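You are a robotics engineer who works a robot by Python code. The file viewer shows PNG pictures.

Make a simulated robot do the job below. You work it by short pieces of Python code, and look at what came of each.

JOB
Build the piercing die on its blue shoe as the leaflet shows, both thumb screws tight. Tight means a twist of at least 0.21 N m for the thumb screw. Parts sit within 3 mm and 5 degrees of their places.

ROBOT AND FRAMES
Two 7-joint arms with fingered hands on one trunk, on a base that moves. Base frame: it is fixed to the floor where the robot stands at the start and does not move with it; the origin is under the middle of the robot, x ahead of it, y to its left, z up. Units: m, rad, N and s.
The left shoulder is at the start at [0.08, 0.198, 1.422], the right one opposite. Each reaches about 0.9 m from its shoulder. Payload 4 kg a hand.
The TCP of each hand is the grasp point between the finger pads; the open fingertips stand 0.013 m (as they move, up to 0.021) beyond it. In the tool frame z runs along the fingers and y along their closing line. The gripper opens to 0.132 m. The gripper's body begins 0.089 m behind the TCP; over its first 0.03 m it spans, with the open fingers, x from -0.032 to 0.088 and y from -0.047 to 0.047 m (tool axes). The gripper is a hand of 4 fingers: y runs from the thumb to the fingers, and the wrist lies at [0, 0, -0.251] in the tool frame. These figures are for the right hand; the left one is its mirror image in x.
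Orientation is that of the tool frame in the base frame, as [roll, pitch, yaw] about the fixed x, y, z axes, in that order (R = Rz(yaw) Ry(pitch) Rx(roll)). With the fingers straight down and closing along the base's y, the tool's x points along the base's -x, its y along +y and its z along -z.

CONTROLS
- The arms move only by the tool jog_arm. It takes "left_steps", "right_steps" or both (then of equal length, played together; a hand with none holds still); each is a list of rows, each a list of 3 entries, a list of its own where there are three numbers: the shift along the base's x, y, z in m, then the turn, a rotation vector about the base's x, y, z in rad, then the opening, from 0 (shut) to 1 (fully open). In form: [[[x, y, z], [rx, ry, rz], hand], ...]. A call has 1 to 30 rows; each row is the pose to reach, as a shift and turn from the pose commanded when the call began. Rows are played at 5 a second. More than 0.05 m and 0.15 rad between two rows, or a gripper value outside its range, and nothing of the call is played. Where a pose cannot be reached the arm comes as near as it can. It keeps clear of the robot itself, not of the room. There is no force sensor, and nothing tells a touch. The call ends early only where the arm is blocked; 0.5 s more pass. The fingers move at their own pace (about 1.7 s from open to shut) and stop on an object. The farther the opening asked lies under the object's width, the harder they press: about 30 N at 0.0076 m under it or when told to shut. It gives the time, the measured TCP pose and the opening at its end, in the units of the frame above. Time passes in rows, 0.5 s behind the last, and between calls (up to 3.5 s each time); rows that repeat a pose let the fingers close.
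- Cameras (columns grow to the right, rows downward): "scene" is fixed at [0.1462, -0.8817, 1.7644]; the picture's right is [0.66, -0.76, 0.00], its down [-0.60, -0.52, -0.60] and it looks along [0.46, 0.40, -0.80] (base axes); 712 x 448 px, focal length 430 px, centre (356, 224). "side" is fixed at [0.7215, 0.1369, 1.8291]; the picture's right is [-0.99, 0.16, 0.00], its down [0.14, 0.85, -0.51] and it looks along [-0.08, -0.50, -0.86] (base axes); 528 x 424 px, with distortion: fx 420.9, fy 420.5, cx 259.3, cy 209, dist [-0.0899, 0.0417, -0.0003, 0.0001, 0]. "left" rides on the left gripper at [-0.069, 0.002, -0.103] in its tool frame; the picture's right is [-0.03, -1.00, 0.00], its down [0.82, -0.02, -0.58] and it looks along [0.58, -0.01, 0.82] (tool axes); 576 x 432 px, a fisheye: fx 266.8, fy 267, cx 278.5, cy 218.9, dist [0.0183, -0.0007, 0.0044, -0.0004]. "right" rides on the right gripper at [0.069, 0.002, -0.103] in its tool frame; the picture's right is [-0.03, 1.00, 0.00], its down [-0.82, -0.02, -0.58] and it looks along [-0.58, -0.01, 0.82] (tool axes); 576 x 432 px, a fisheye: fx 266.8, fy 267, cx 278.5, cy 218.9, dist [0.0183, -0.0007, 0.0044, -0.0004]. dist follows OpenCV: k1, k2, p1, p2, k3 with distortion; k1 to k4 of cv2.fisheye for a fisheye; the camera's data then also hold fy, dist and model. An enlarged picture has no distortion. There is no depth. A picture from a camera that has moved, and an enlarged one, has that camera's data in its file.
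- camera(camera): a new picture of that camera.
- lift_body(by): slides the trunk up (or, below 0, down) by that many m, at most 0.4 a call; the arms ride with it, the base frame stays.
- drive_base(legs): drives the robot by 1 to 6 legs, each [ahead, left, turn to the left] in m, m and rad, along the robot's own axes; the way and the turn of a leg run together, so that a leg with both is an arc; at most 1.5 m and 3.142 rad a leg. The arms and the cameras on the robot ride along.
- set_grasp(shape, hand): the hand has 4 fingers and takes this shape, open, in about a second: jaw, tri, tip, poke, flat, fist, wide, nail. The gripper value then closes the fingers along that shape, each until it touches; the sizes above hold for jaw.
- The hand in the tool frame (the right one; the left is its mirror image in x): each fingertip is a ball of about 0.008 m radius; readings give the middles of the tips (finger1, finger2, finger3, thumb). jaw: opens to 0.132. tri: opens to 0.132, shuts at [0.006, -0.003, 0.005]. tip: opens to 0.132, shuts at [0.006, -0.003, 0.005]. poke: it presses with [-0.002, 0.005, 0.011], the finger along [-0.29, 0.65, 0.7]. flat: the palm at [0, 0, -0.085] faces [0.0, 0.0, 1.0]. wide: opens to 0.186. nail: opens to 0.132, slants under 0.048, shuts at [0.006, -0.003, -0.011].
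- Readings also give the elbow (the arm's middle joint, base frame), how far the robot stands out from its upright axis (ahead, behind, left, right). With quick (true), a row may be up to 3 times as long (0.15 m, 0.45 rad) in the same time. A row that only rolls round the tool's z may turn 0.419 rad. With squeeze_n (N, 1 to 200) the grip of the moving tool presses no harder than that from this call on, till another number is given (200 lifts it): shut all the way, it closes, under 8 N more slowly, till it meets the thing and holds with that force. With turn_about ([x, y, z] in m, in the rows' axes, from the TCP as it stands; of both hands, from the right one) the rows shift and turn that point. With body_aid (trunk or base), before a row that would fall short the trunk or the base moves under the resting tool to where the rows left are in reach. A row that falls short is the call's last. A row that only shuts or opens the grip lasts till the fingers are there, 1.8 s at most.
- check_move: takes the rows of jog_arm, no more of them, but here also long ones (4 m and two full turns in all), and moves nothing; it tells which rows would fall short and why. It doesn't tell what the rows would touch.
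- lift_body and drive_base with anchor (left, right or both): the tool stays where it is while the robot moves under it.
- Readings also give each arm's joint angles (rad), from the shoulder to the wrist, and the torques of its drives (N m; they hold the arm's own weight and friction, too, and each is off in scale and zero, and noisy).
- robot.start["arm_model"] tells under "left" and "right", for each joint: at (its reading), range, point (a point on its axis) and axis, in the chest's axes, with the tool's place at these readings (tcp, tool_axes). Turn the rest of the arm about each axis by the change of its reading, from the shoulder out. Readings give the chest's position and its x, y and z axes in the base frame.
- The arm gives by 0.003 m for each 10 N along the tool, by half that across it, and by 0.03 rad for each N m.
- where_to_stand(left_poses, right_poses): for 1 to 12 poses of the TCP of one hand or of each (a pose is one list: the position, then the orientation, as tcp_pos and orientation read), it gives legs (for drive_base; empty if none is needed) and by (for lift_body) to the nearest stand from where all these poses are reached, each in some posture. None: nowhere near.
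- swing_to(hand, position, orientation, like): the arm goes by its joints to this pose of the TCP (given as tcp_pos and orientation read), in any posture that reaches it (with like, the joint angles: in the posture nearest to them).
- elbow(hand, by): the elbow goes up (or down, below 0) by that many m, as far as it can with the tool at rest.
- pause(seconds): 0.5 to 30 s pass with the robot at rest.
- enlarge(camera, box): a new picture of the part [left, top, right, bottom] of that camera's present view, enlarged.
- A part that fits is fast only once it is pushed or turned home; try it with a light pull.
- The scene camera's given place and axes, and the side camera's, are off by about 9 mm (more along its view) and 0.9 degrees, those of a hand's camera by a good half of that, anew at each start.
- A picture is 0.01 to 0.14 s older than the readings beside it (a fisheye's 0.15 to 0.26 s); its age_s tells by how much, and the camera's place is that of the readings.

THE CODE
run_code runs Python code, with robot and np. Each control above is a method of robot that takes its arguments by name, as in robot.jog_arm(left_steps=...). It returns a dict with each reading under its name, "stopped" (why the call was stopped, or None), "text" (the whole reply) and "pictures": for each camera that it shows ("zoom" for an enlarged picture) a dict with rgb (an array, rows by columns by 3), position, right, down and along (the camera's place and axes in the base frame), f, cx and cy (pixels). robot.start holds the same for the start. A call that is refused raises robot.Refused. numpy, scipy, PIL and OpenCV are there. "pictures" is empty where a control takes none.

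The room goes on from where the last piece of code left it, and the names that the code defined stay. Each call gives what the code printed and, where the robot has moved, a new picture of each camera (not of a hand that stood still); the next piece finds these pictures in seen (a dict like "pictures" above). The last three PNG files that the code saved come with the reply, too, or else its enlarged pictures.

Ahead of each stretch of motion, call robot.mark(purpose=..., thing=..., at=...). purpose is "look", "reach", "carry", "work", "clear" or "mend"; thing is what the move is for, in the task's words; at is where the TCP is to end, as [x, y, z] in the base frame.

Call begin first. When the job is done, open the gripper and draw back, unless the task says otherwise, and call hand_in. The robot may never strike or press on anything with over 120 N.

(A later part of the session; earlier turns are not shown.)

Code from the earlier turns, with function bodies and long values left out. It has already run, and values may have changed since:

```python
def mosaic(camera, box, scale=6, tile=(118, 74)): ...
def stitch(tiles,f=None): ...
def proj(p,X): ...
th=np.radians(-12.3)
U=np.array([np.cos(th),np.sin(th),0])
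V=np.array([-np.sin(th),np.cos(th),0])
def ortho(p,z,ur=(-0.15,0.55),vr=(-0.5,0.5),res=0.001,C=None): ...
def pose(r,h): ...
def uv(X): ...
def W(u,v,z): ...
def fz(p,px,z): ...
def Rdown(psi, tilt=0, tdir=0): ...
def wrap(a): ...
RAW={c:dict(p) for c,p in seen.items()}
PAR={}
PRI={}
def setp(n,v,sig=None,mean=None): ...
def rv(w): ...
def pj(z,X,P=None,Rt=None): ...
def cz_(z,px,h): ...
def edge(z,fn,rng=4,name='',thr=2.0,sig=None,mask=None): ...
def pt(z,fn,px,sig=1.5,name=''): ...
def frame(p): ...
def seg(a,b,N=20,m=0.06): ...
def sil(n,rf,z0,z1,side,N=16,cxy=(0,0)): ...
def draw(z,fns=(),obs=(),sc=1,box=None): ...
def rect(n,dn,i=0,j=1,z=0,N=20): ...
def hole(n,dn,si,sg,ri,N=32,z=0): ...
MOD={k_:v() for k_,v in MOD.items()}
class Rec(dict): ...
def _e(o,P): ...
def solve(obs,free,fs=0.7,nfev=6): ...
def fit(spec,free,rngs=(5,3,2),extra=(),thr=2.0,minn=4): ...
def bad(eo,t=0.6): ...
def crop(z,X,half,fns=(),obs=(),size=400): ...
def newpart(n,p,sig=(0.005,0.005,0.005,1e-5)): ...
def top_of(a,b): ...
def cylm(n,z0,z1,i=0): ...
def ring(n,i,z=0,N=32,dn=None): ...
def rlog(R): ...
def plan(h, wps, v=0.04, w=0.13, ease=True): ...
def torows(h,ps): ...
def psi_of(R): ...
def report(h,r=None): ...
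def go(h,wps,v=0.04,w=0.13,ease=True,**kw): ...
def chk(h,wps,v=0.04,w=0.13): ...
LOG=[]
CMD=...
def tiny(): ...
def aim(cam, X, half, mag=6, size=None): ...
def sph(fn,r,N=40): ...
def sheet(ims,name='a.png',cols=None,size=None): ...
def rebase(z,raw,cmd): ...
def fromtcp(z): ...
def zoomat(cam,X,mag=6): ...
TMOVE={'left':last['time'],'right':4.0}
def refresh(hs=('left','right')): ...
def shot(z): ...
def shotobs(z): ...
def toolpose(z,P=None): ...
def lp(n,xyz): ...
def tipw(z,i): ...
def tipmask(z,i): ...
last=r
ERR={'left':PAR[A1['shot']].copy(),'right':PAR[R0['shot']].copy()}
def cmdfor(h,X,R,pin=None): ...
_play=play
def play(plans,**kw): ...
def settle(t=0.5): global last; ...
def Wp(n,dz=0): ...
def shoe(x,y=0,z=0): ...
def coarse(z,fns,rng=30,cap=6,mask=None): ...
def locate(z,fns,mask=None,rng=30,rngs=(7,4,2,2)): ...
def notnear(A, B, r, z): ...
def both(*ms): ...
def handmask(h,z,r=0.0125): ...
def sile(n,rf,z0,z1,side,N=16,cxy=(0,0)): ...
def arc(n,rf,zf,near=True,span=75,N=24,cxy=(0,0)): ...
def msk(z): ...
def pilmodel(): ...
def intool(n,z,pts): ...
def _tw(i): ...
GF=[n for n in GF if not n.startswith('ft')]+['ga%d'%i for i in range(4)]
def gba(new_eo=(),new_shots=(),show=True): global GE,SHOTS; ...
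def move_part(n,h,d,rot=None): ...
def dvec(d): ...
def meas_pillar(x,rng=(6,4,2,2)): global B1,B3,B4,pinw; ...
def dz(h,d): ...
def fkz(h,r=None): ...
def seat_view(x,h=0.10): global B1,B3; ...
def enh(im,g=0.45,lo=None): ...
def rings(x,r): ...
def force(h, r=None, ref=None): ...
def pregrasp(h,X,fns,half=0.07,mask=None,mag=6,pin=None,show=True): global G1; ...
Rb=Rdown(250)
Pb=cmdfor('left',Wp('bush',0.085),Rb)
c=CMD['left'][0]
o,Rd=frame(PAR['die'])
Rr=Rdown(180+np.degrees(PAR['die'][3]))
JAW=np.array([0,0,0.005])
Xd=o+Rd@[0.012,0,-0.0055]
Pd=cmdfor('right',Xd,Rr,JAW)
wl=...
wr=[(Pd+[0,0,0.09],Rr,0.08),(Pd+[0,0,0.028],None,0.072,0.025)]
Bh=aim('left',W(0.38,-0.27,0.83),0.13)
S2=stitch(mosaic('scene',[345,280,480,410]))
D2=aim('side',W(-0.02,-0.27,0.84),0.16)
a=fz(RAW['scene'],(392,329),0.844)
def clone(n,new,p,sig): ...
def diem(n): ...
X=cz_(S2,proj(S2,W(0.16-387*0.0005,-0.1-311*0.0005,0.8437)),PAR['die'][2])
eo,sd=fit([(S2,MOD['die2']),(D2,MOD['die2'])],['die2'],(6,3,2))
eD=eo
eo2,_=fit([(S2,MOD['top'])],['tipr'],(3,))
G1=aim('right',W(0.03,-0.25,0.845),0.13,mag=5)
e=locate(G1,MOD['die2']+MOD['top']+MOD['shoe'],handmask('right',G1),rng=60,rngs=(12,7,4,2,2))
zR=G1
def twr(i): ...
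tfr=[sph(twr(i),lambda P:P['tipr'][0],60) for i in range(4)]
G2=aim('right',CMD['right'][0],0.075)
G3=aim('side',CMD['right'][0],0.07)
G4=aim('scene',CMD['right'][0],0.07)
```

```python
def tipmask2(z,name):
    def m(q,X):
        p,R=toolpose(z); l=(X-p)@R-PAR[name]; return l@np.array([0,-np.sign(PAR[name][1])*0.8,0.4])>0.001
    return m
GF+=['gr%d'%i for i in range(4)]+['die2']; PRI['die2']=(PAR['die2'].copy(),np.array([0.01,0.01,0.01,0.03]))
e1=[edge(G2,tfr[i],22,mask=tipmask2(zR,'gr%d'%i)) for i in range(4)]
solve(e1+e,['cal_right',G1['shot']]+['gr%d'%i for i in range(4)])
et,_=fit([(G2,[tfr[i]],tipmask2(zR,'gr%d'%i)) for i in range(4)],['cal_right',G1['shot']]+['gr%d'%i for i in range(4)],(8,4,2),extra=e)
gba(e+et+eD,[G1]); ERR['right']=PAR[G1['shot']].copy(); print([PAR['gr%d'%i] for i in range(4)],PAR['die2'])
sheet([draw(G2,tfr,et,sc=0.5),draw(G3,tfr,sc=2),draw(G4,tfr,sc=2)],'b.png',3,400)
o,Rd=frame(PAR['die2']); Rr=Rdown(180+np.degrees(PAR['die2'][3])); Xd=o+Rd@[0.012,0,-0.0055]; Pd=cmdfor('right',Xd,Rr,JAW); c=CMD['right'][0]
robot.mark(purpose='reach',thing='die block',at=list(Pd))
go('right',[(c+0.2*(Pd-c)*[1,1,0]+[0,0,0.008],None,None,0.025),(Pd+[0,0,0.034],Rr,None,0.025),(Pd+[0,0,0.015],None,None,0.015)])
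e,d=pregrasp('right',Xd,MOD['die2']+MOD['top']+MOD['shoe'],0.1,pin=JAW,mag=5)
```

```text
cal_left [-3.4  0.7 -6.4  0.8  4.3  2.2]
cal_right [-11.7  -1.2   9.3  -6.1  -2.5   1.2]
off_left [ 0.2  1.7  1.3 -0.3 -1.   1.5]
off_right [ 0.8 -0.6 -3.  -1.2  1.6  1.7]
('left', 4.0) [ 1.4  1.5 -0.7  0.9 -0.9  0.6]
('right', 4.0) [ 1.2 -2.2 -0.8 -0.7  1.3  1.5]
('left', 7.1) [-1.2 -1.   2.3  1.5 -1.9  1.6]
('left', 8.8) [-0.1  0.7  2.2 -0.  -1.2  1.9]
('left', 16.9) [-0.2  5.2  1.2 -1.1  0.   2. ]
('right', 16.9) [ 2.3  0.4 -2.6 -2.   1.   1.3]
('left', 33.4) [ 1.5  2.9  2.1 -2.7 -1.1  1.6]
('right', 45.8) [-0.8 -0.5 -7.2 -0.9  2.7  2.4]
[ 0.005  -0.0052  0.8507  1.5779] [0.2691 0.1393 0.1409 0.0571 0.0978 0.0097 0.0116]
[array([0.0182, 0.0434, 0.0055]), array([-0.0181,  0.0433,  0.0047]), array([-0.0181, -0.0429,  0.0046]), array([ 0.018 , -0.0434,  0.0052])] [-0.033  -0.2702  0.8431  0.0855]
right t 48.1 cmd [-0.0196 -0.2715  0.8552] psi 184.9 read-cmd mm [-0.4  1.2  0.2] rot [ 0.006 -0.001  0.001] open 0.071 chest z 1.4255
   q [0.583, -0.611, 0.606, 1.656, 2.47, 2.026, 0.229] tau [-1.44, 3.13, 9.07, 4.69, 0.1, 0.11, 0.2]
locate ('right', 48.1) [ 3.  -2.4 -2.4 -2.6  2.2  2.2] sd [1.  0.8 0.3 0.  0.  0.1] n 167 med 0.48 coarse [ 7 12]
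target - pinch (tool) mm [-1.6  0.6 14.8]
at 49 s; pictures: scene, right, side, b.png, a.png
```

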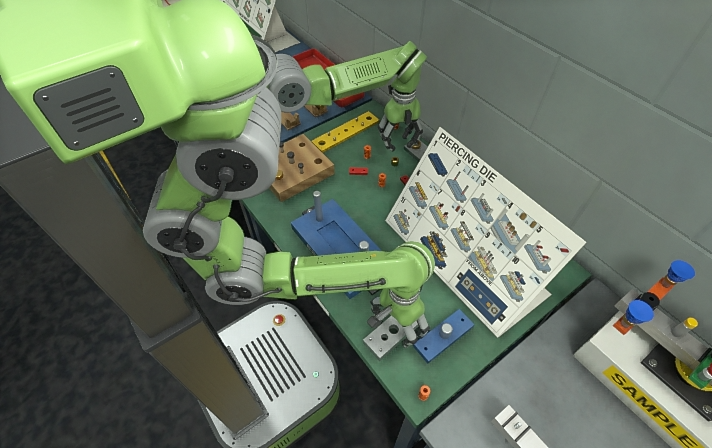

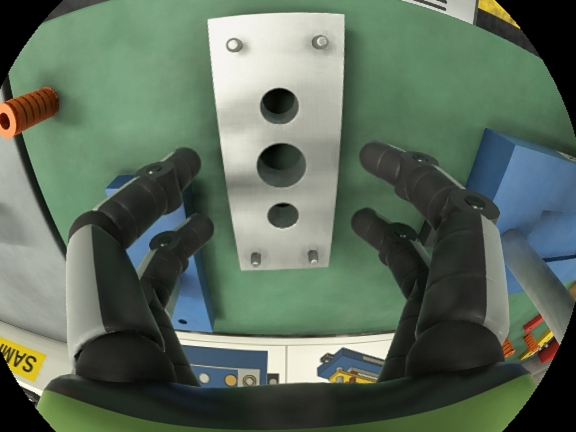

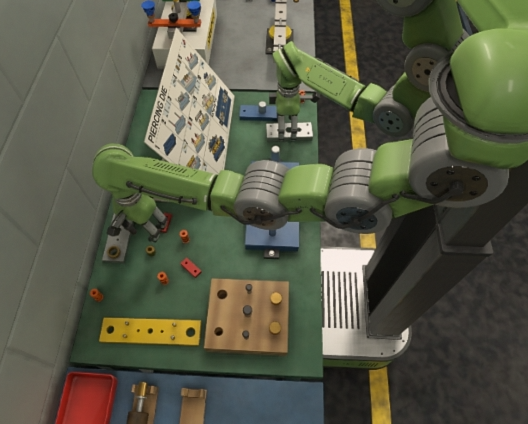

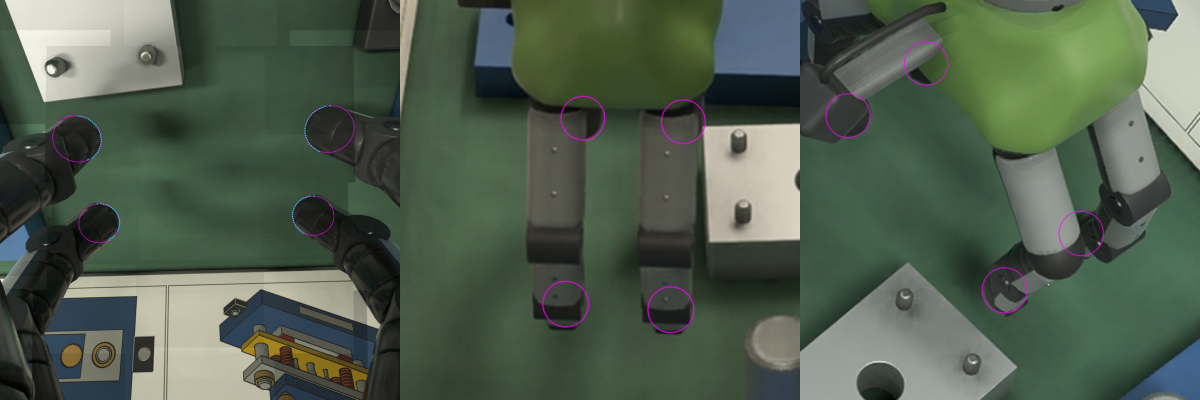

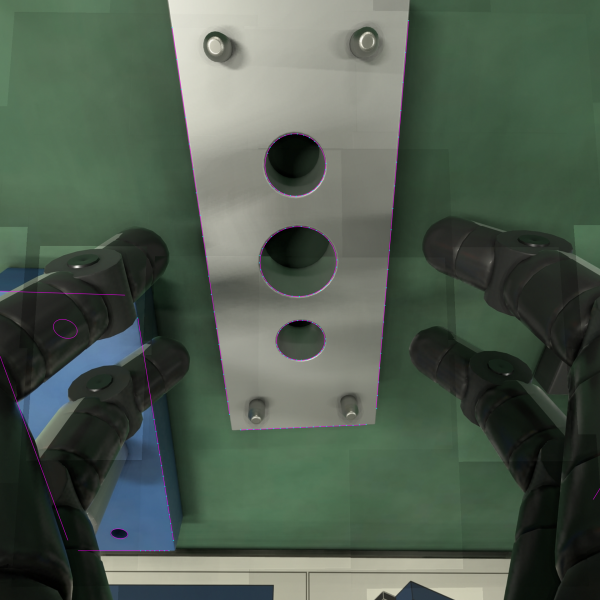

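```python
print(PAR['top'],PAR['d_top'],PAR['d_die'])
go('right',[(CMD['right'][0]+d*[1,1,0.2],None,0.0625,0.003),(CMD['right'][0]+d,None,None,0.006)])
r=go('right',[(None,None,0.0)],ease=False,squeeze_n=30); print(r['right_fingertips'])
Pd=CMD['right'][0].copy(); ERR['right']=PAR['off_right'].copy()
Rs=Rdown(np.degrees(PAR['shoe'][3])+180); zc=0.021-0.0055   # tips over the block's underside
Ph=cmdfor('right',shoe(0.012,0,zc+0.006),Rs,JAW); print(uv(Pd),uv(Ph))
```

```text
[ 0.0544 -0.3471  0.8392  0.0057] [0.1434 0.0496 0.0578 0.0039] [0.1392 0.0555 0.0289 0.0117 0.0083]
right t 50.0 cmd [-0.018  -0.2707  0.8403] psi 184.9 read-cmd mm [0.1 0.9 0.6] rot [ 0.004 -0.     0.001] open 0.0624 chest z 1.4255
   q [0.578, -0.585, 0.569, 1.627, 2.499, 1.969, 0.265] tau [-1.68, 3.25, 8.92, 4.78, 0.09, 0.12, 0.2]
right t 51.2 cmd [-0.018  -0.2707  0.8403] psi 184.9 read-cmd mm [0.3 1.1 0.1] rot [0.004 0.002 0.001] open 0.0493 chest z 1.4255
   q [0.578, -0.585, 0.569, 1.625, 2.501, 1.967, 0.265] tau [-0.89, 4.66, 9.8, 4.98, 0.13, 0.16, 0.21]
[[0.0183, 0.0327, 0.0046], [-0.0182, 0.0321, 0.0052], [-0.0176, -0.0321, 0.0049], [0.0176, -0.0318, 0.0057]]
[-0.018  -0.2707  0.8403] [0.0064 0.0055 0.8756]
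at 51 s; pictures: scene, right, side
```

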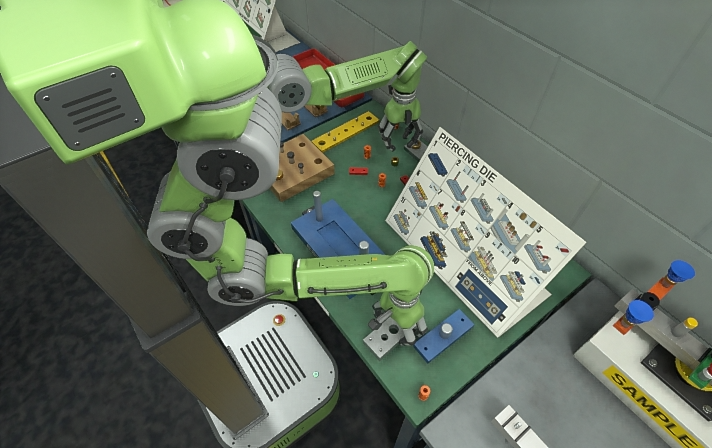

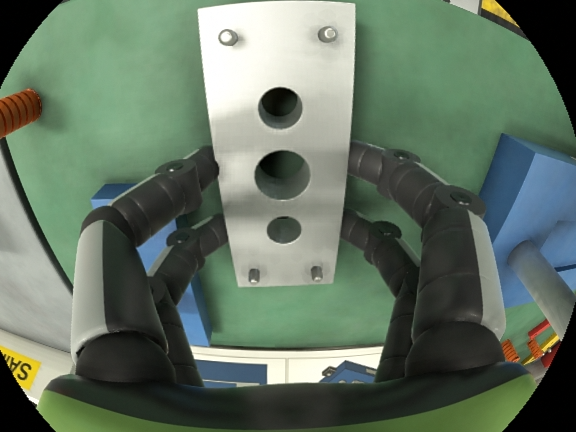

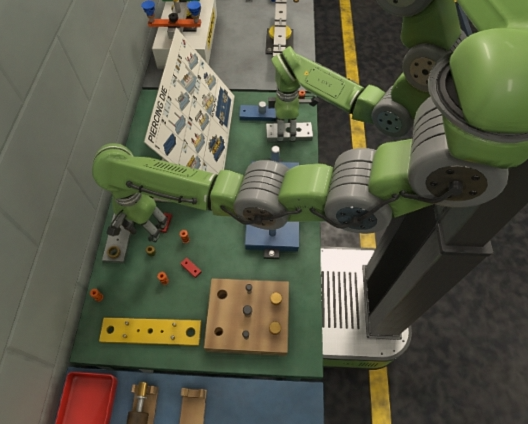

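```python
def at(p,z): return np.array([p[0],p[1],z])
Rm=Rdown(235)
wr=[(Pd+[0,0,0.04],None,None,0.02),(at(Pd+0.12*(Ph-Pd),0.975),Rdown(205),None),(at(Pd+0.3*(Ph-Pd),0.995),Rdown(225),None),(at(Ph,0.995),Rs,None),(at(Ph,0.96),None,None,0.03),(Ph,None,None,0.03)]
chk('right',wr)
robot.mark(purpose='carry',thing='die block',at=list(Ph-[0,0,0.012]))
go('right',wr); settle(); refresh(['right'])
G1=aim('right',shoe(0,0,0.01),0.12,mag=5)
setp('hd',list(uv(shoe(0,0,0.027)))+[PAR['shoe'][3],0,0],[0.004,0.004,0.004,0.03,0.03,0.03]); MOD['hd']=diem('hd')
sheet([draw(G1,MOD['shoe']+MOD['hd'])],'a.png',1,800)
```

```text
right hand would fall short: row 8, 9, 10, 11, 12, 13, 14, 15 (row 8: the arm would meet the robot's body; short by 0.015 m and 0.087 rad; another posture of the arm reaches the last pose; with body_aid the robot looks for a place from which the rows are in reach)
right fingertips at the last pose, as now bent (base frame): [[0.563, -0.448, 0.871], [0.571, -0.412, 0.871], [0.634, -0.426, 0.871], [0.627, -0.461, 0.871]]
STOPPED stopped in row 7 (left hand): the arm was blocked; the commanded pose is now the measured one []
right t 53.6 cmd [0.0064 0.0055 0.8756] psi 270.4 read-cmd mm [ -19.4 -250.8   86.8] rot [ 0.009 -0.019 -1.202] open 0.0493 chest z 1.421
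   q [0.485, -0.773, 0.871, 1.847, 2.171, 2.494, -0.264] tau [4.8, -0.94, 15.09, 6.96, 0.0, 0.24, 0.09]
at 54 s; pictures: scene, right, side, a.png
```

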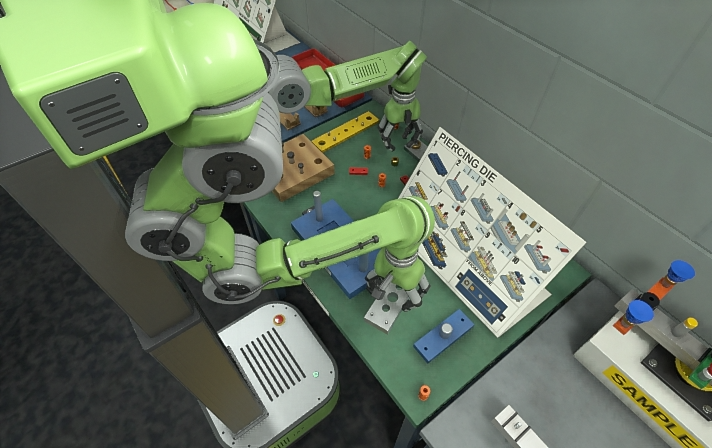

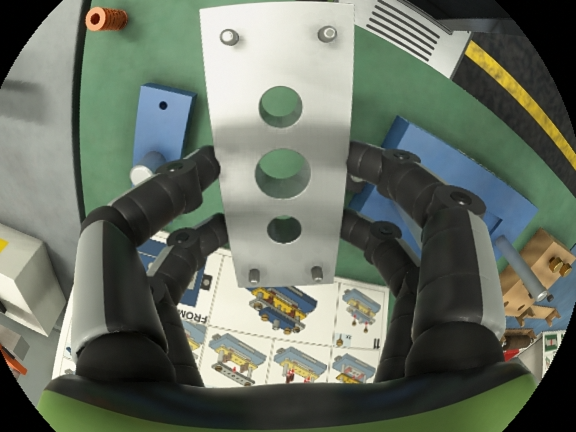

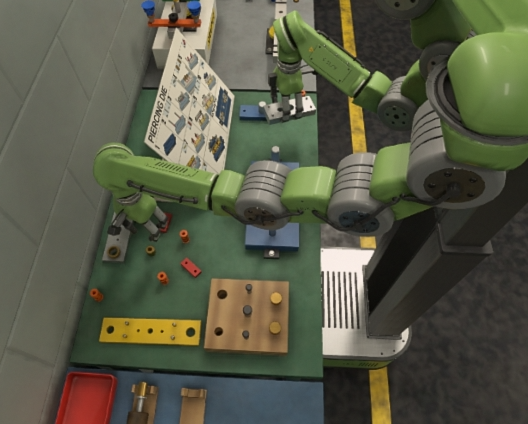

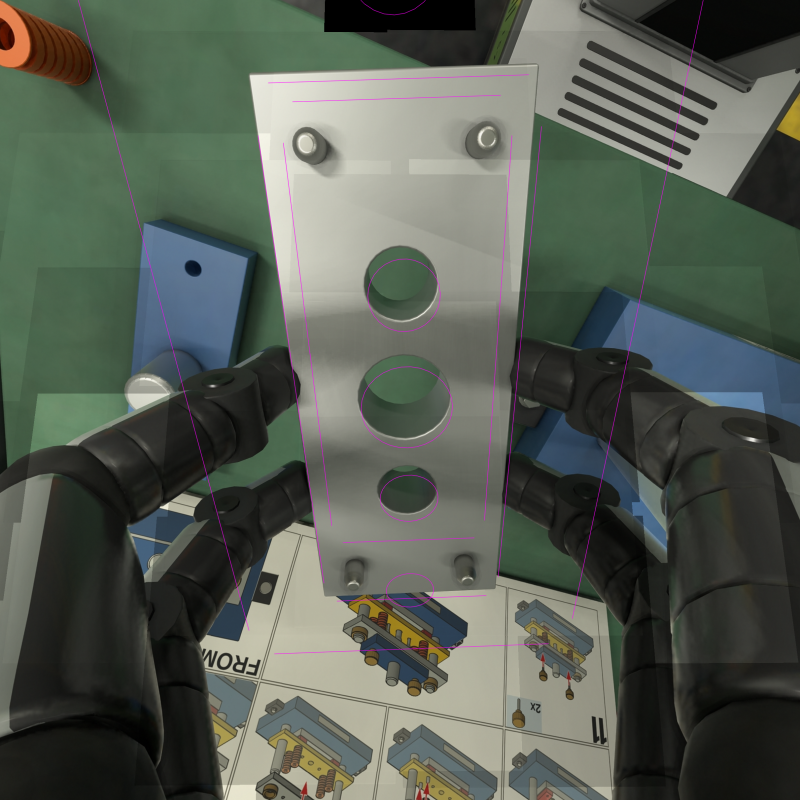

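```python
print(last['text'])
p,R=pose(last,'right'); CMD['right']=(p,R,0.0); TMOVE['right']=last['time']
def check(plans):
    n=max(len(p) for p in plans.values()); plans={h:p+[p[-1]]*(n-len(p)) for h,p in plans.items()}
    ii=sorted(set(np.linspace(0,n-1,min(n,30)).round().astype(int)))
    ii=[i for i in ii if all(np.linalg.norm(rlog(p[i][1]@CMD[h][1].T))<3.1 for h,p in plans.items())]
    t=robot.check_move(**{h+'_steps':torows(h,[p[i] for i in ii]) for h,p in plans.items()})['text']
    return t.startswith('every row is in reach'),'\n'.join(l for l in t.split('\n') if 'fingertips at' not in l)
def play(plans,force_=False,**kw):
    ok,t=check(plans)
    if not ok and not force_: raise RuntimeError('not played: '+t)
    r=_play(plans,**kw)
    for h in plans: TMOVE[h]=r['time']
    if r['stopped']:
        for h in plans: CMD[h]=pose(r,h)+(CMD[h][2],)
        raise RuntimeError(r['stopped'])
    return r
def chk(h,wps,v=0.04,w=0.13): print(check({h:plan(h,wps,v,w)})[1])
wr=[(W(0.04,-0.235,0.968),None,None,0.025),(W(0.065,-0.19,0.992),Rdown(215),None),(W(0.05,-0.08,0.995),Rdown(245),None),(at(Ph,0.99),Rs,None),(at(Ph,0.96),None,None,0.03),(Ph,None,None,0.03)]
chk('right',wr)
```

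```text
time: 54.1
left_tcp_pos: [0.9279, -0.3755, 0.9333]
left_orientation: [-3.141, 0.0, -2.134]
left_opening: 0.0341
left_shape: tri
left_fingertips: [[-0.0186, 0.0251, 0.0067], [0.0181, 0.0248, 0.0048], [0.0186, -0.0246, 0.0052], [-0.0194, -0.0249, 0.0051]]
left_joint angles: [-0.223, 0.559, 0.391, 0.663, 2.498, 1.967, -0.771]
left_joint torques: [2.36, 14.46, 12.48, 5.89, -0.25, 0.04, 0.0]
left_elbow: [0.6487, -0.2445, 1.21]
right_tcp_pos: [0.5252, -0.6771, 0.961]
right_orientation: [-3.139, 0.017, -2.981]
right_opening: 0.0493
right_shape: jaw
right_fingertips: [[0.0183, 0.0327, 0.0046], [-0.0182, 0.0321, 0.0052], [-0.0176, -0.0321, 0.0049], [0.0176, -0.0318, 0.0057]]
right_joint angles: [0.487, -0.773, 0.869, 1.847, 2.175, 2.494, -0.265]
right_joint torques: [5.14, -2.03, 15.39, 7.33, 0.0, 0.24, 0.12]
right_elbow: [0.2897, -0.4842, 1.1379]
trunk travel left (down, up): [-0.83, 0.01]
robot x, y, heading: [0.3033, -0.3155, -0.219]
stands out: [0.693, 0.275, 0.277, 0.381]
chest position: [0.3071, -0.3173, 1.421]
chest axes: [[0.9773, -0.2117, -0.0026], [0.2117, 0.9773, 0.0012], [0.0023, -0.0017, 1.0]]
stopped (right hand): the arm was blocked; the commanded pose is now the measured one
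every row is in reach
at 54 s; pictures: scene, side
```

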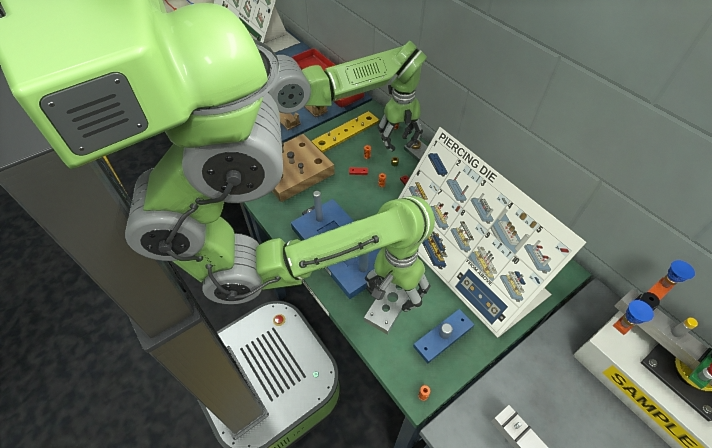

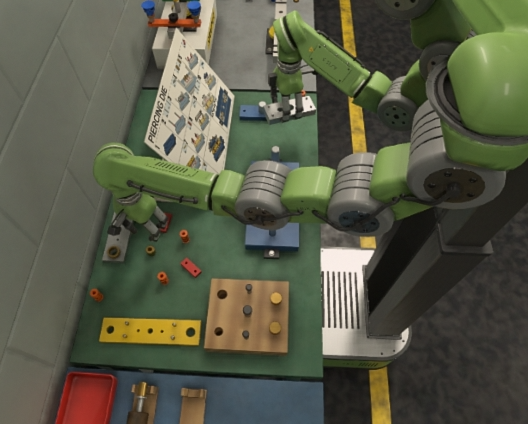

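```python
robot.mark(purpose='mend',thing='die block',at=list(at(Ph,0.99)))
go('right',wr[:4]); settle(); refresh(['right']); report('left')
G1=aim('right',shoe(0,0,0),0.17,mag=4)
sheet([draw(G1,MOD['shoe'])],'a.png',1,600)
```

```text
STOPPED stopped in row 1 (right hand): the arm was blocked; the commanded pose is now the measured one []
right t 54.7 cmd [0.0064 0.0055 0.99  ] psi 270.4 read-cmd mm [ -20.4 -249.1  -28.7] rot [ 0.013 -0.016 -1.203] open 0.0493 chest z 1.4211
   q [0.489, -0.773, 0.871, 1.847, 2.175, 2.496, -0.267] tau [2.69, -1.93, 14.87, 7.39, 0.12, 0.01, 0.2]
Traceback (most recent call last):
  File "code58", line 3, in <module>
    go('right',wr[:4]); settle(); refresh(['right']); report('left')
    ~~^^^^^^^^^^^^^^^^
  File "code57", line 17, in play
    raise RuntimeError(r['stopped'])
RuntimeError: stopped in row 1 (right hand): the arm was blocked; the commanded pose is now the measured one
at 55 s; pictures: scene, side
```

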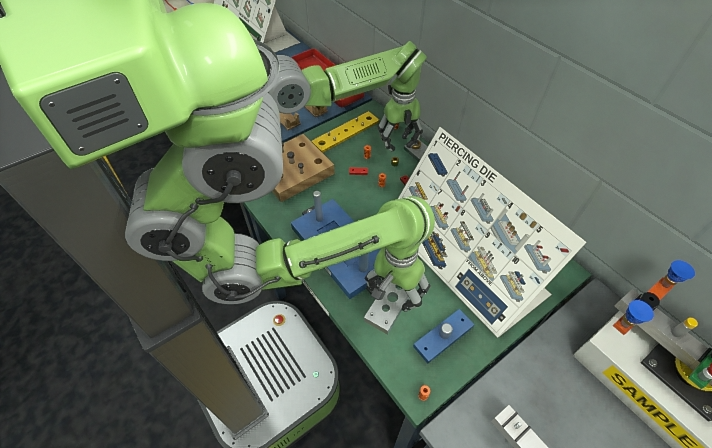

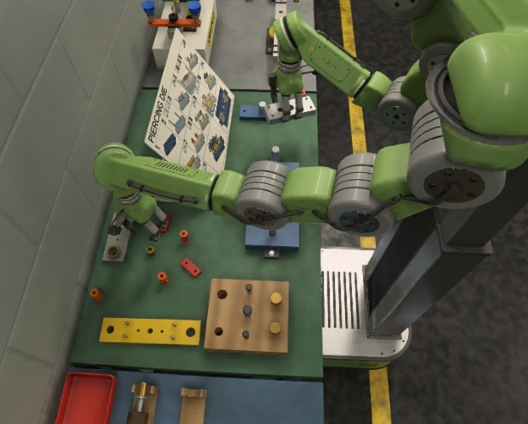

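```python
c=CMD['right'][0]
robot.mark(purpose='mend',thing='die block',at=list(c+0.04*U))
go('right',[(c+0.04*U+0.004*V-[0,0,0.006],None,None)],v=0.015,ease=False)
```

```text
right t 55.8 cmd [ 0.026  -0.2397  0.9553] psi 201.5 read-cmd mm [ 0.9 -1.2  1.3] rot [-0.002  0.001 -0.002] open 0.0493 chest z 1.4201
   q [0.405, -0.641, 0.859, 1.735, 2.161, 2.51, -0.195] tau [-0.89, 7.75, 16.44, 7.52, 0.1, 0.19, 0.12]
at 56 s; pictures: scene, right, side
```

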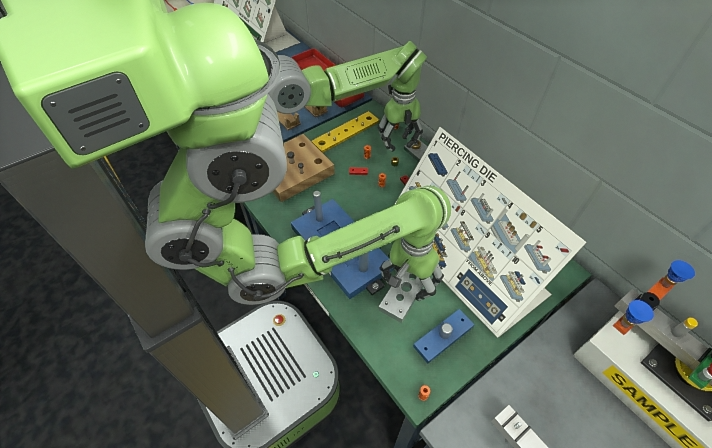

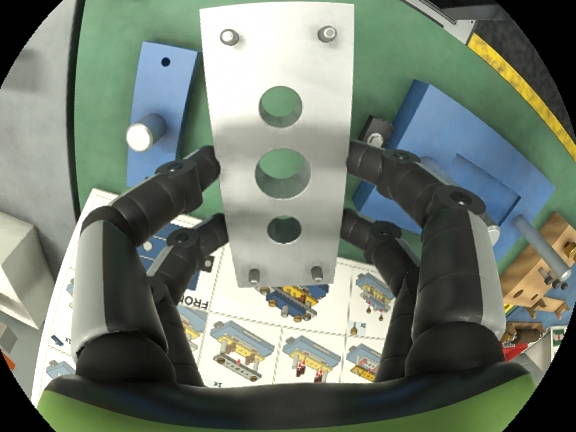

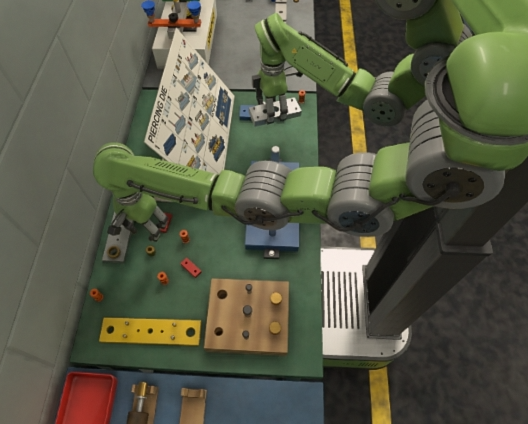

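```python
Ph=Ph+[0,0,0.003]
wr=[(W(0.065,-0.2,0.992),Rdown(212),None,0.03),(W(0.055,-0.08,0.995),Rdown(245),None),(at(Ph,0.988),Rs,None),(at(Ph,0.96),None,None,0.03),(Ph,None,None,0.03)]
robot.mark(purpose='carry',thing='die block',at=list(Ph-[0,0,0.015]))
go('right',wr); settle(); refresh(['right'])
G1=aim('right',shoe(0,0,0.01),0.12,mag=5)
setp('hd',list(uv(shoe(0,0,0.030)))+[PAR['shoe'][3],0,0],[0.004,0.004,0.004,0.03,0.03,0.03])
sheet([draw(G1,MOD['shoe']+MOD['hd'])],'a.png',1,800)
```

```text
right t 59.3 cmd [0.0064 0.0055 0.8786] psi 270.4 read-cmd mm [-0.2  0.7  0.4] rot [ 0.005 -0.     0.002] open 0.0492 chest z 1.4217
   q [-0.552, -0.569, 0.675, 1.625, 2.4, 2.143, -0.199] tau [-0.69, 7.84, 15.55, 7.68, -0.03, 0.08, 0.21]
at 60 s; pictures: scene, right, side, a.png
```

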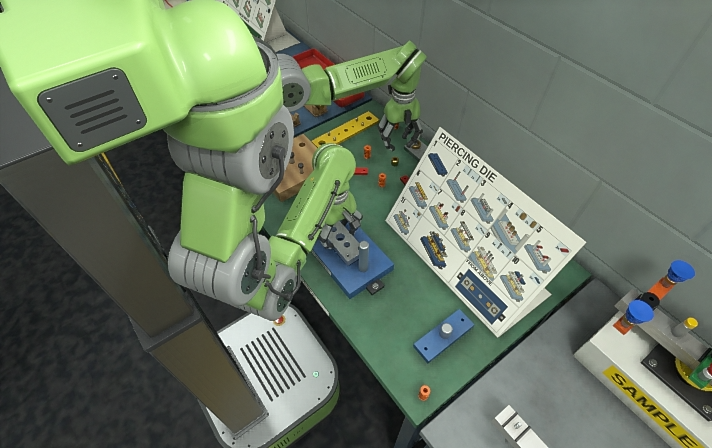

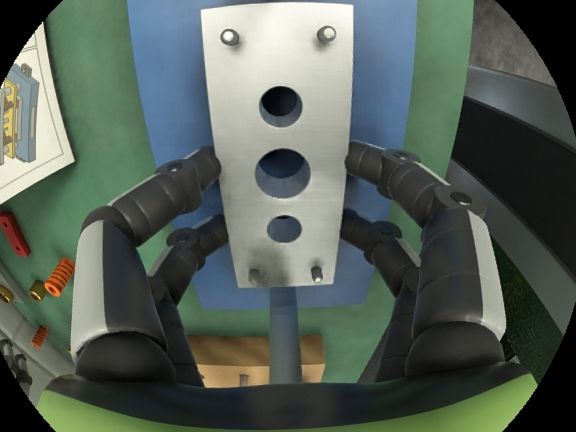

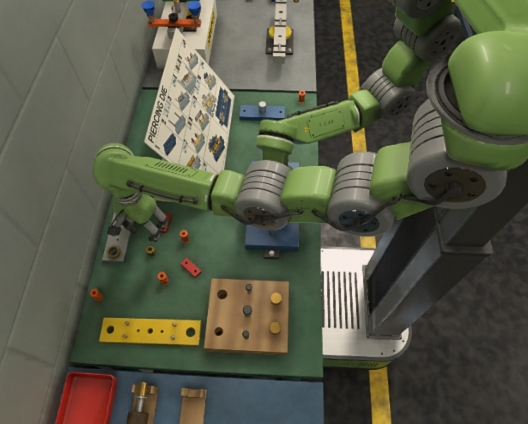

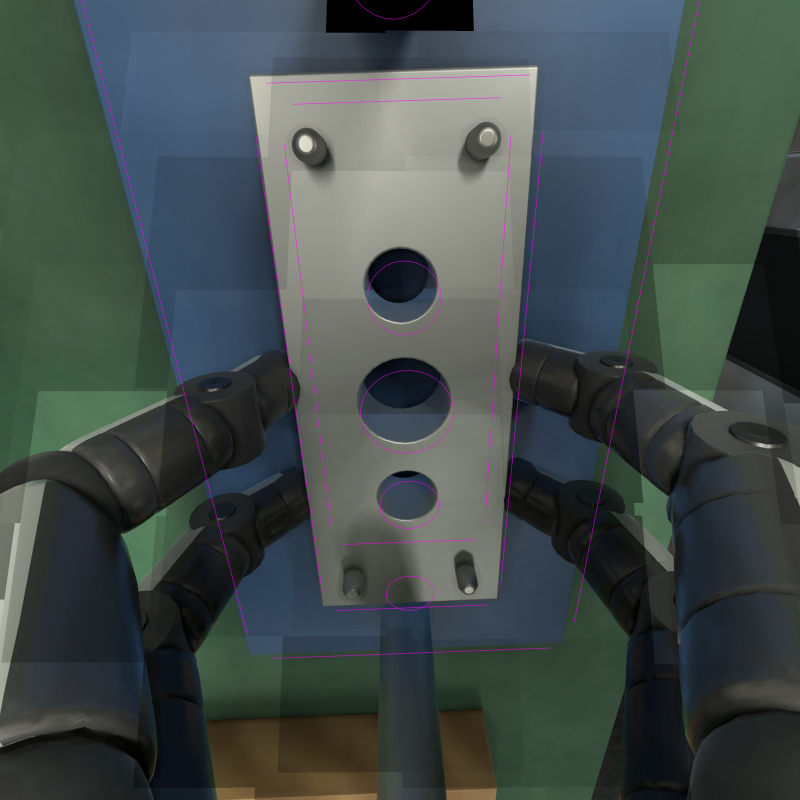

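```python
def precoarse(z,n,fns,mask=None,rng=40):
    d,X=coarse(z,fns,rng,mask=mask); o,R=frame(PAR[n]); l=R.T@(X.mean(0)-o); f=lp(n,l)
    solve([pt(z,f,pj(z,X.mean(0))+d,0.5)],[n])
def rel(n,target,yaw=None):
    d=(PAR[n][:3]-uv(target))*1000; s='%s - target mm %s'%(n,np.round(d,2))
    if yaw is not None: s+=' yaw %.4f'%wrap(PAR[n][3]-yaw)
    print(s,'tilt',PAR[n][4:])
hm=handmask('right',G1); G4=aim('scene',shoe(0,0,0.02),0.15)
e=locate(G1,MOD['shoe'][:4],hm,rng=40)
precoarse(G1,'hd',MOD['hd'],hm)
eo,sd=fit([(G1,MOD['hd'],hm)],['hd'],(12,6,3,2)); rel('hd',shoe(0,0,0.021),PAR['shoe'][3])
hm4=handmask('right',G4)
eo,sd=fit([(G1,MOD['hd']+MOD['shoe'][:4],hm),(G4,MOD['hd'],hm4)],['hd',G1['shot']],(4,3,2)); rel('hd',shoe(0,0,0.021),PAR['shoe'][3]); print(sd,bad(eo))
es,_=fit([(G4,MOD['shoe'][:4],hm4)],['tipr'],(3,)); print([np.round(np.median(o['e']),2) for o in es])
sheet([draw(G1,MOD['shoe'][:4]+MOD['hd'],eo),draw(G4,MOD['shoe']+MOD['hd'],eo+es,1.2)],'a.png',2,750)
```

```text
locate ('right', 59.3) [ 4.5  0.2 -1.6 -2.4  0.2  1.7] sd [0.9 1.  0.5 0.1 0.3 0.1] n 32 med 0.13 coarse [-10   4]
hd - target mm [-1.87 -2.23  7.72] yaw 0.0004 tilt [0.0277 0.0002]
hd - target mm [-1.8  -2.27  8.16] yaw 0.0002 tilt [ 0.0355 -0.0045]
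{'hd': array([0.0001, 0.0001, 0.    , 0.0006, 0.0006, 0.0021]), ('right', 59.3): array([0.0004, 0.0008, 0.0004, 0.0001, 0.0001, 0.    ])} [('right4', 0.8), ('right6', 0.8), ('scene0', 0.6)]
[np.float64(-0.25), np.float64(0.36), np.float64(0.52)]
at 60 s; pictures: a.png
```

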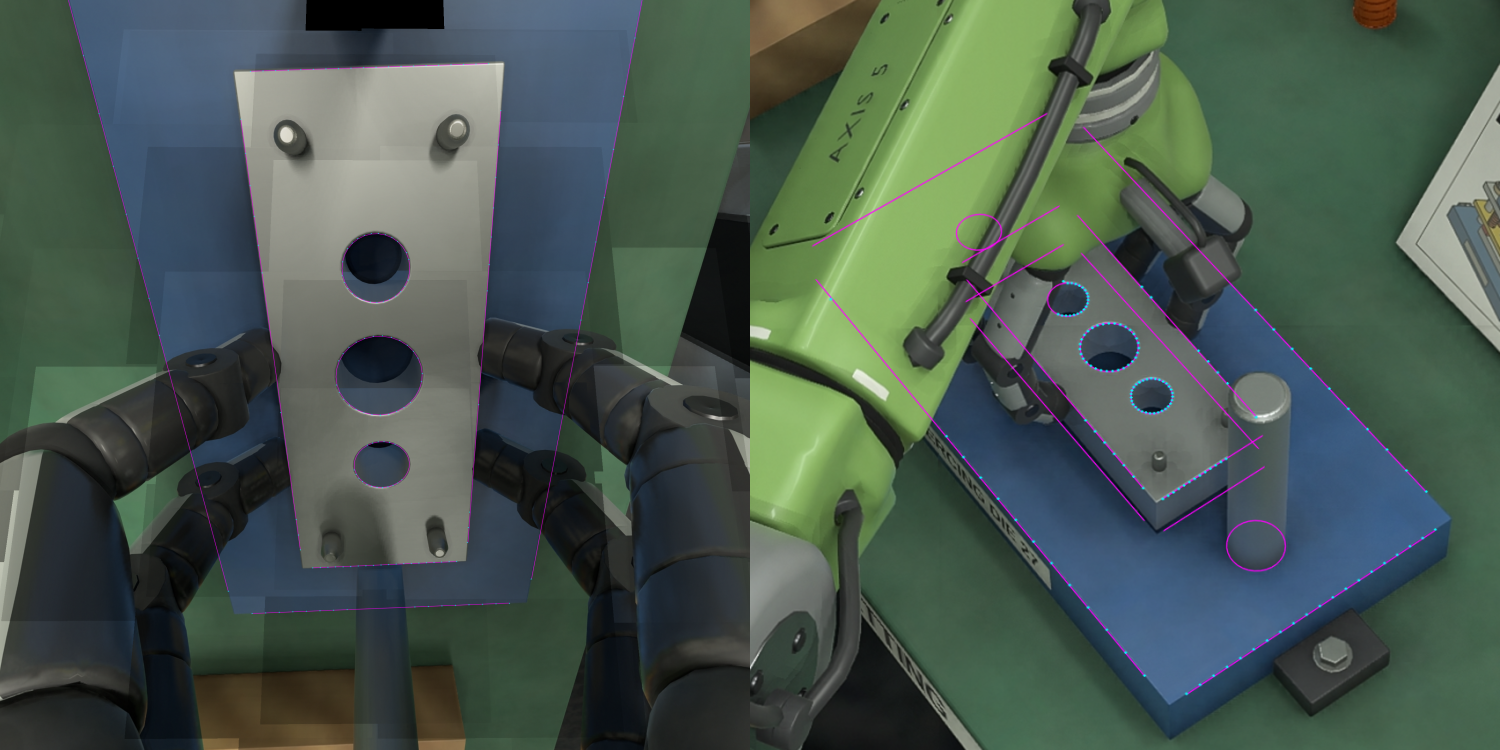

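```python
def correction(h,n,target,yaw=None,local=(0,0,0),level=True):
    # commanded pose that brings the held part's point 'local' to target, level and at this yaw
    o,R=frame(PAR[n]); X=o+R@np.array(local,float)
    if level: Rg=rv([0,0,(PAR[n][3] if yaw is None else yaw)+th]); Q=Rg@R.T
    else: Q=np.eye(3) if yaw is None else rv([0,0,wrap(yaw-PAR[n][3])])
    p,Rc_=CMD[h][:2]; pt_=p+ERR[h][3:]
    return np.array(target)+Q@(pt_-X)-ERR[h][3:],Q@Rc_
ERR['right']=PAR[G1['shot']].copy(); PAR['hd'][4:]=[0.032,-0.002]
p1,R1=correction('right','hd',shoe(0,0,0.021+0.003),PAR['shoe'][3]); ref=last; z0=fkz('right')
go('right',[(p1,R1,None,0.0025),(p1-[0,0,0.0105],None,None,0.004)]); print('fk dz',fkz('right')-z0,'cmd',CMD['right'][0]-LOG[-2][1]['right'][0],'F',force('right',ref=ref))
settle(); G4=aim('scene',shoe(0,0,0.02),0.15)
setp('hd',list(uv(shoe(0,0,0.015)))+[PAR['shoe'][3],0,0],[0.002,0.002,0.003,0.02,0.02,0.02]); refresh(['right']); G1=aim('right',shoe(0,0,0.01),0.12,mag=5); hm=handmask('right',G1)
e=locate(G1,MOD['shoe'][:4],hm,rng=40); precoarse(G1,'hd',MOD['hd'],hm)
eo,sd=fit([(G1,MOD['hd'],hm),(G4,MOD['hd'],handmask('right',G4))],['hd'],(8,4,3,2)); rel('hd',shoe(),PAR['shoe'][3])
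sheet([crop(G4,shoe(-0.03,0,0.01),0.08,MOD['hd'],size=500)],'a.png')
```

```text
right t 61.4 cmd [0.0082 0.0077 0.8625] psi 270.4 read-cmd mm [-0.2  1.   8.9] rot [ 0.006 -0.005  0.002] open 0.0493 chest z 1.4232
   q [-0.571, -0.534, 0.656, 1.585, 2.386, 2.129, -0.173] tau [-1.91, 5.24, 7.54, 2.92, 0.34, -0.28, 0.26]
fk dz [ 0.0039  0.0027 -0.0096] cmd [ 0.0022  0.0018 -0.0161] F [-3.2416 -3.9453 23.1972]
Traceback (most recent call last):
  File "code62", line 14, in <module>
    e=locate(G1,MOD['shoe'][:4],hm,rng=40); precoarse(G1,'hd',MOD['hd'],hm)
ValueError: need at least one array to concatenate
at 62 s; pictures: scene, right, side, 938_zoom.png, 939_zoom.png, 940_zoom.png
```

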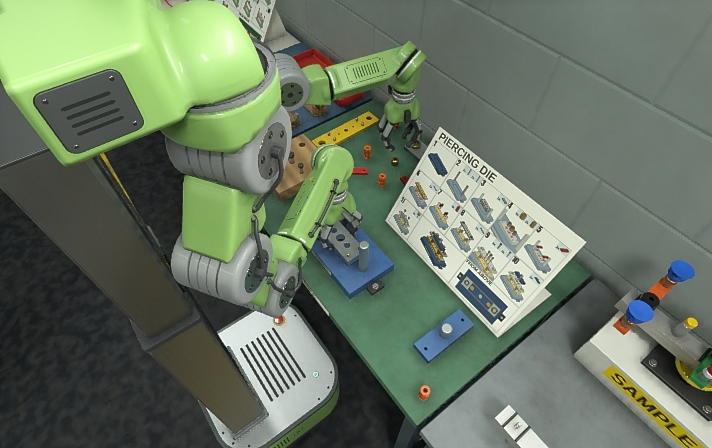

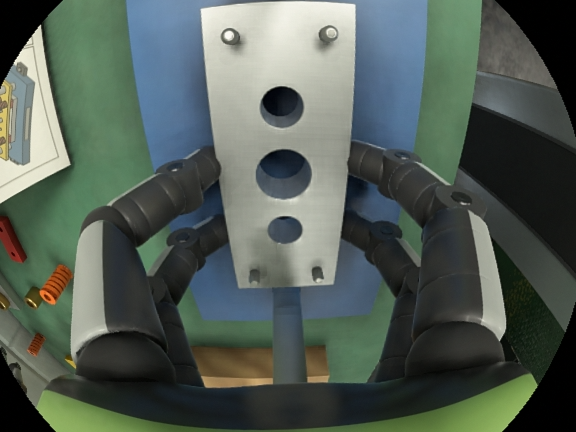

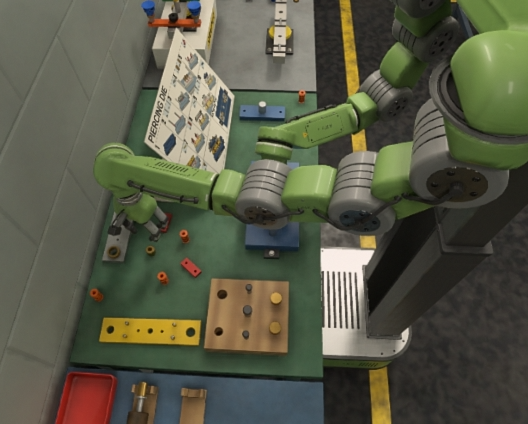

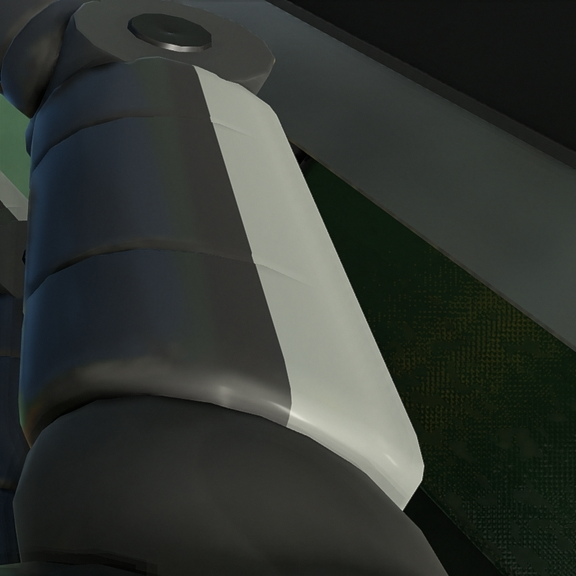

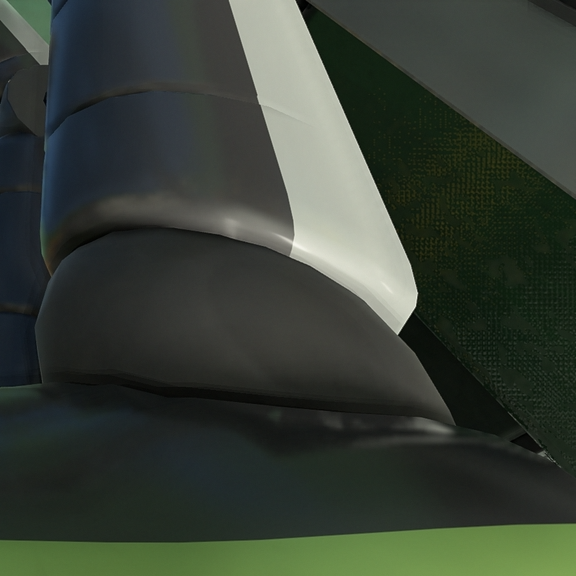

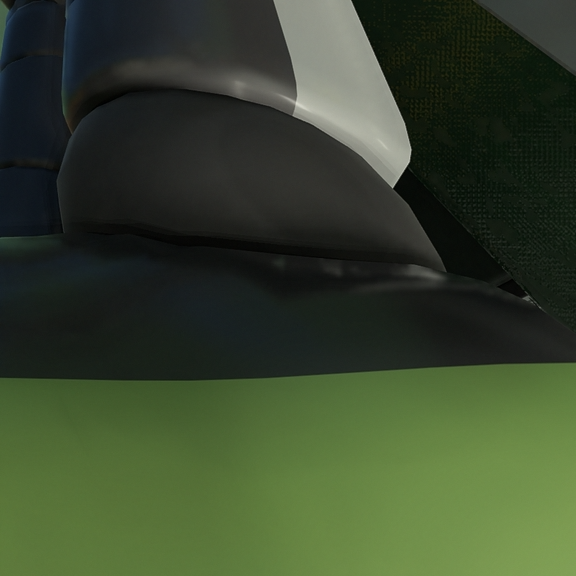

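```python
ERR['right']=ERR['right']+[0,0,0,0,0,0.008]
hm=handmask('right',G1); e=locate(G1,MOD['shoe'][:4],hm,rng=40)
setp('hd',list(uv(shoe(0,0,0.021)))+[PAR['shoe'][3],0,0],[0.002,0.002,0.003,0.02,0.02,0.02]); precoarse(G1,'hd',MOD['hd'],hm)
eo,sd=fit([(G1,MOD['hd'],hm)],['hd'],(12,6,3,2)); rel('hd',shoe(),PAR['shoe'][3])
eo,sd=fit([(G1,MOD['hd']+MOD['shoe'][:4],hm),(G4,MOD['hd'],handmask('right',G4))],['hd',G1['shot']],(4,3,2)); rel('hd',shoe(),PAR['shoe'][3])
sheet([crop(G4,shoe(-0.04,0,0.01),0.06,size=700),crop(G4,shoe(-0.04,0,0.01),0.06,MOD['hd']+MOD['shoe']+rect('hd','d_die',z=-0.021),size=700)],'a.png')
```

```text
locate ('right', 61.4) [ 6.4 -2.5 -1.4 -1.9 -0.3  9.1] sd [0.7 1.  0.4 0.1 0.2 0. ] n 30 med 0.13 coarse [8 3]
Traceback (most recent call last):
  File "code63", line 5, in <module>
    eo,sd=fit([(G1,MOD['hd'],hm)],['hd'],(12,6,3,2)); rel('hd',shoe(),PAR['shoe'][3])
                                                               ~~~~^^
TypeError: shoe() missing 1 required positional argument: 'x'
at 62 s; pictures: none, as the robot has not moved
```

```python
def shoe(x=0,y=0,z=0): 
    o,R=frame(PAR['shoe']); return o+R@np.array([x,y,z])
rel('hd',shoe(),PAR['shoe'][3])
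eo,sd=fit([(G1,MOD['hd']+MOD['shoe'][:4],hm),(G4,MOD['hd'],handmask('right',G4))],['hd',G1['shot']],(4,3,2)); rel('hd',shoe(),PAR['shoe'][3])
sheet([crop(G4,shoe(-0.04,0,0.01),0.06,size=700),crop(G4,shoe(-0.04,0,0.01),0.06,MOD['hd']+MOD['shoe']+rect('hd','d_die',z=-0.021),size=700)],'a.png')
```

```text
hd - target mm [ 0.26 -0.51 21.83] yaw -0.0012 tilt [-0.0019 -0.0071]
hd - target mm [ 0.38 -0.21 21.79] yaw -0.0021 tilt [-0.0031 -0.0083]
at 62 s; pictures: a.png
```

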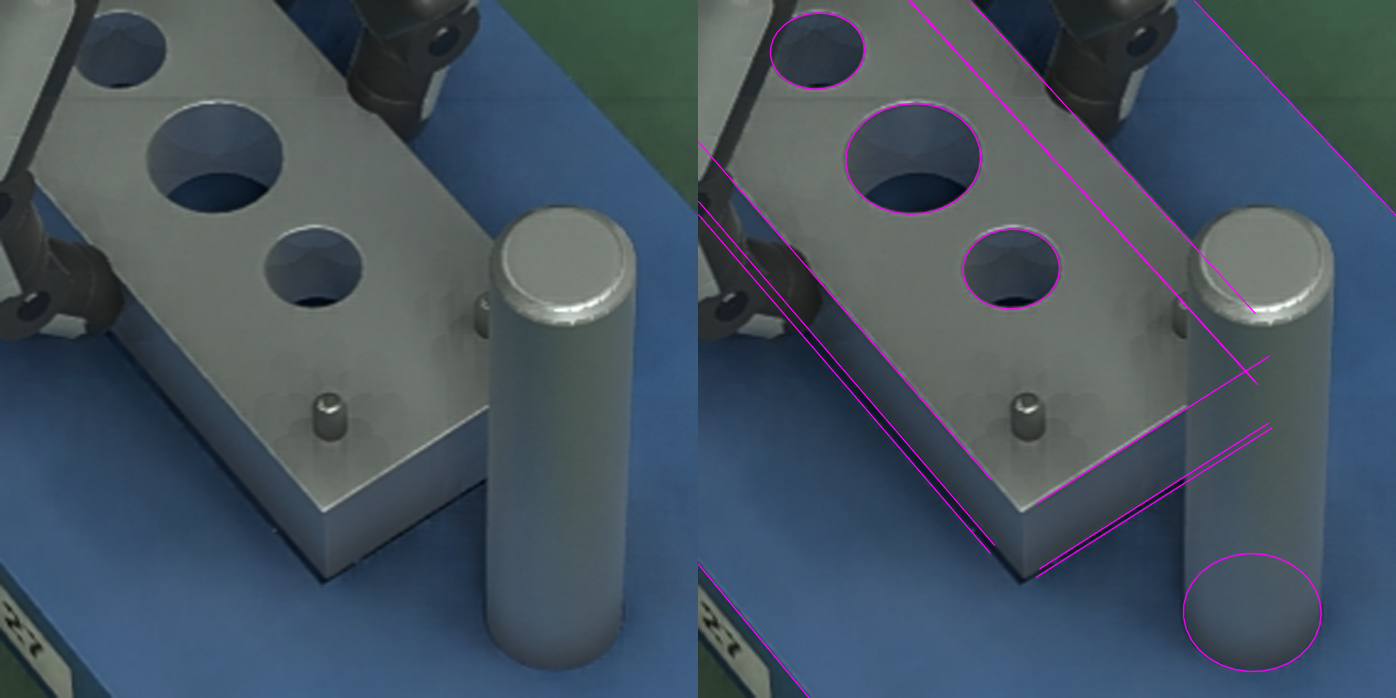

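```python
robot.mark(purpose='mend',thing='die block',at=list(dz('right',0.0)))
go('right',[(dz('right',0.009)-0.0003*U,None,None)],v=0.004); ERR['right'][5]=0.0017
def meas_die(zg):
    global G1,G4
    settle(); G4=aim('scene',shoe(0,0,0.02),0.15); refresh(['right']); G1=aim('right',shoe(0,0,0.01),0.12,mag=5); hm=handmask('right',G1)
    setp('hd',list(uv(shoe(0,0,zg)))+[PAR['shoe'][3],0,0],[0.002,0.002,0.003,0.02,0.02,0.02]); tiny()
    e=locate(G1,MOD['shoe'][:4],hm,rng=40); precoarse(G1,'hd',MOD['hd'],hm)
    eo,sd=fit([(G1,MOD['hd'],hm)],['hd'],(12,6,3,2)); rel('hd',shoe(),PAR['shoe'][3])
    eo,sd=fit([(G1,MOD['hd']+MOD['shoe'][:4],hm),(G4,MOD['hd'],handmask('right',G4))],['hd',G1['shot']],(4,3,2)); rel('hd',shoe(),PAR['shoe'][3]); ERR['right']=PAR[G1['shot']].copy()
meas_die(0.023)
sheet([crop(G4,shoe(-0.04,0,0.01),0.06,size=500)],'a.png')
```

```text
right t 63.3 cmd [0.0079 0.0077 0.8715] psi 270.4 read-cmd mm [-1.3 -0.2  1.9] rot [0.    0.    0.002] open 0.0493 chest z 1.422
   q [-0.574, -0.545, 0.667, 1.593, 2.372, 2.145, -0.18] tau [-1.06, 9.19, 15.49, 7.39, -0.08, 0.11, 0.19]
locate ('right', 63.3) [ 4.1  0.  -0.9 -2.7  0.1  1.6] sd [2.2 1.6 1.4 0.3 1.3 0.8] n 23 med 0.10 coarse [-2  2]
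hd - target mm [-0.79 -0.25 22.42] yaw -0.0001 tilt [ 0.0024 -0.0041]
hd - target mm [-0.24 -1.37 23.17] yaw -0.0013 tilt [ 0.003  -0.0026]
at 64 s; pictures: scene, side, t.png, a.png
```

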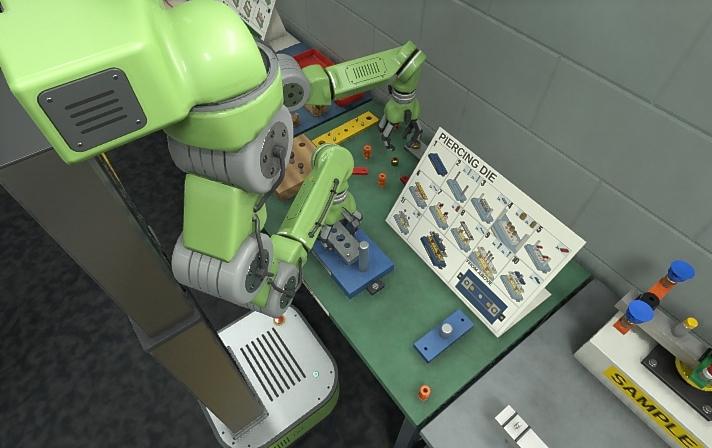

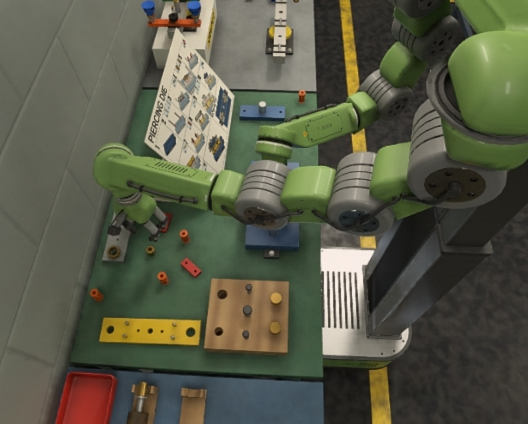

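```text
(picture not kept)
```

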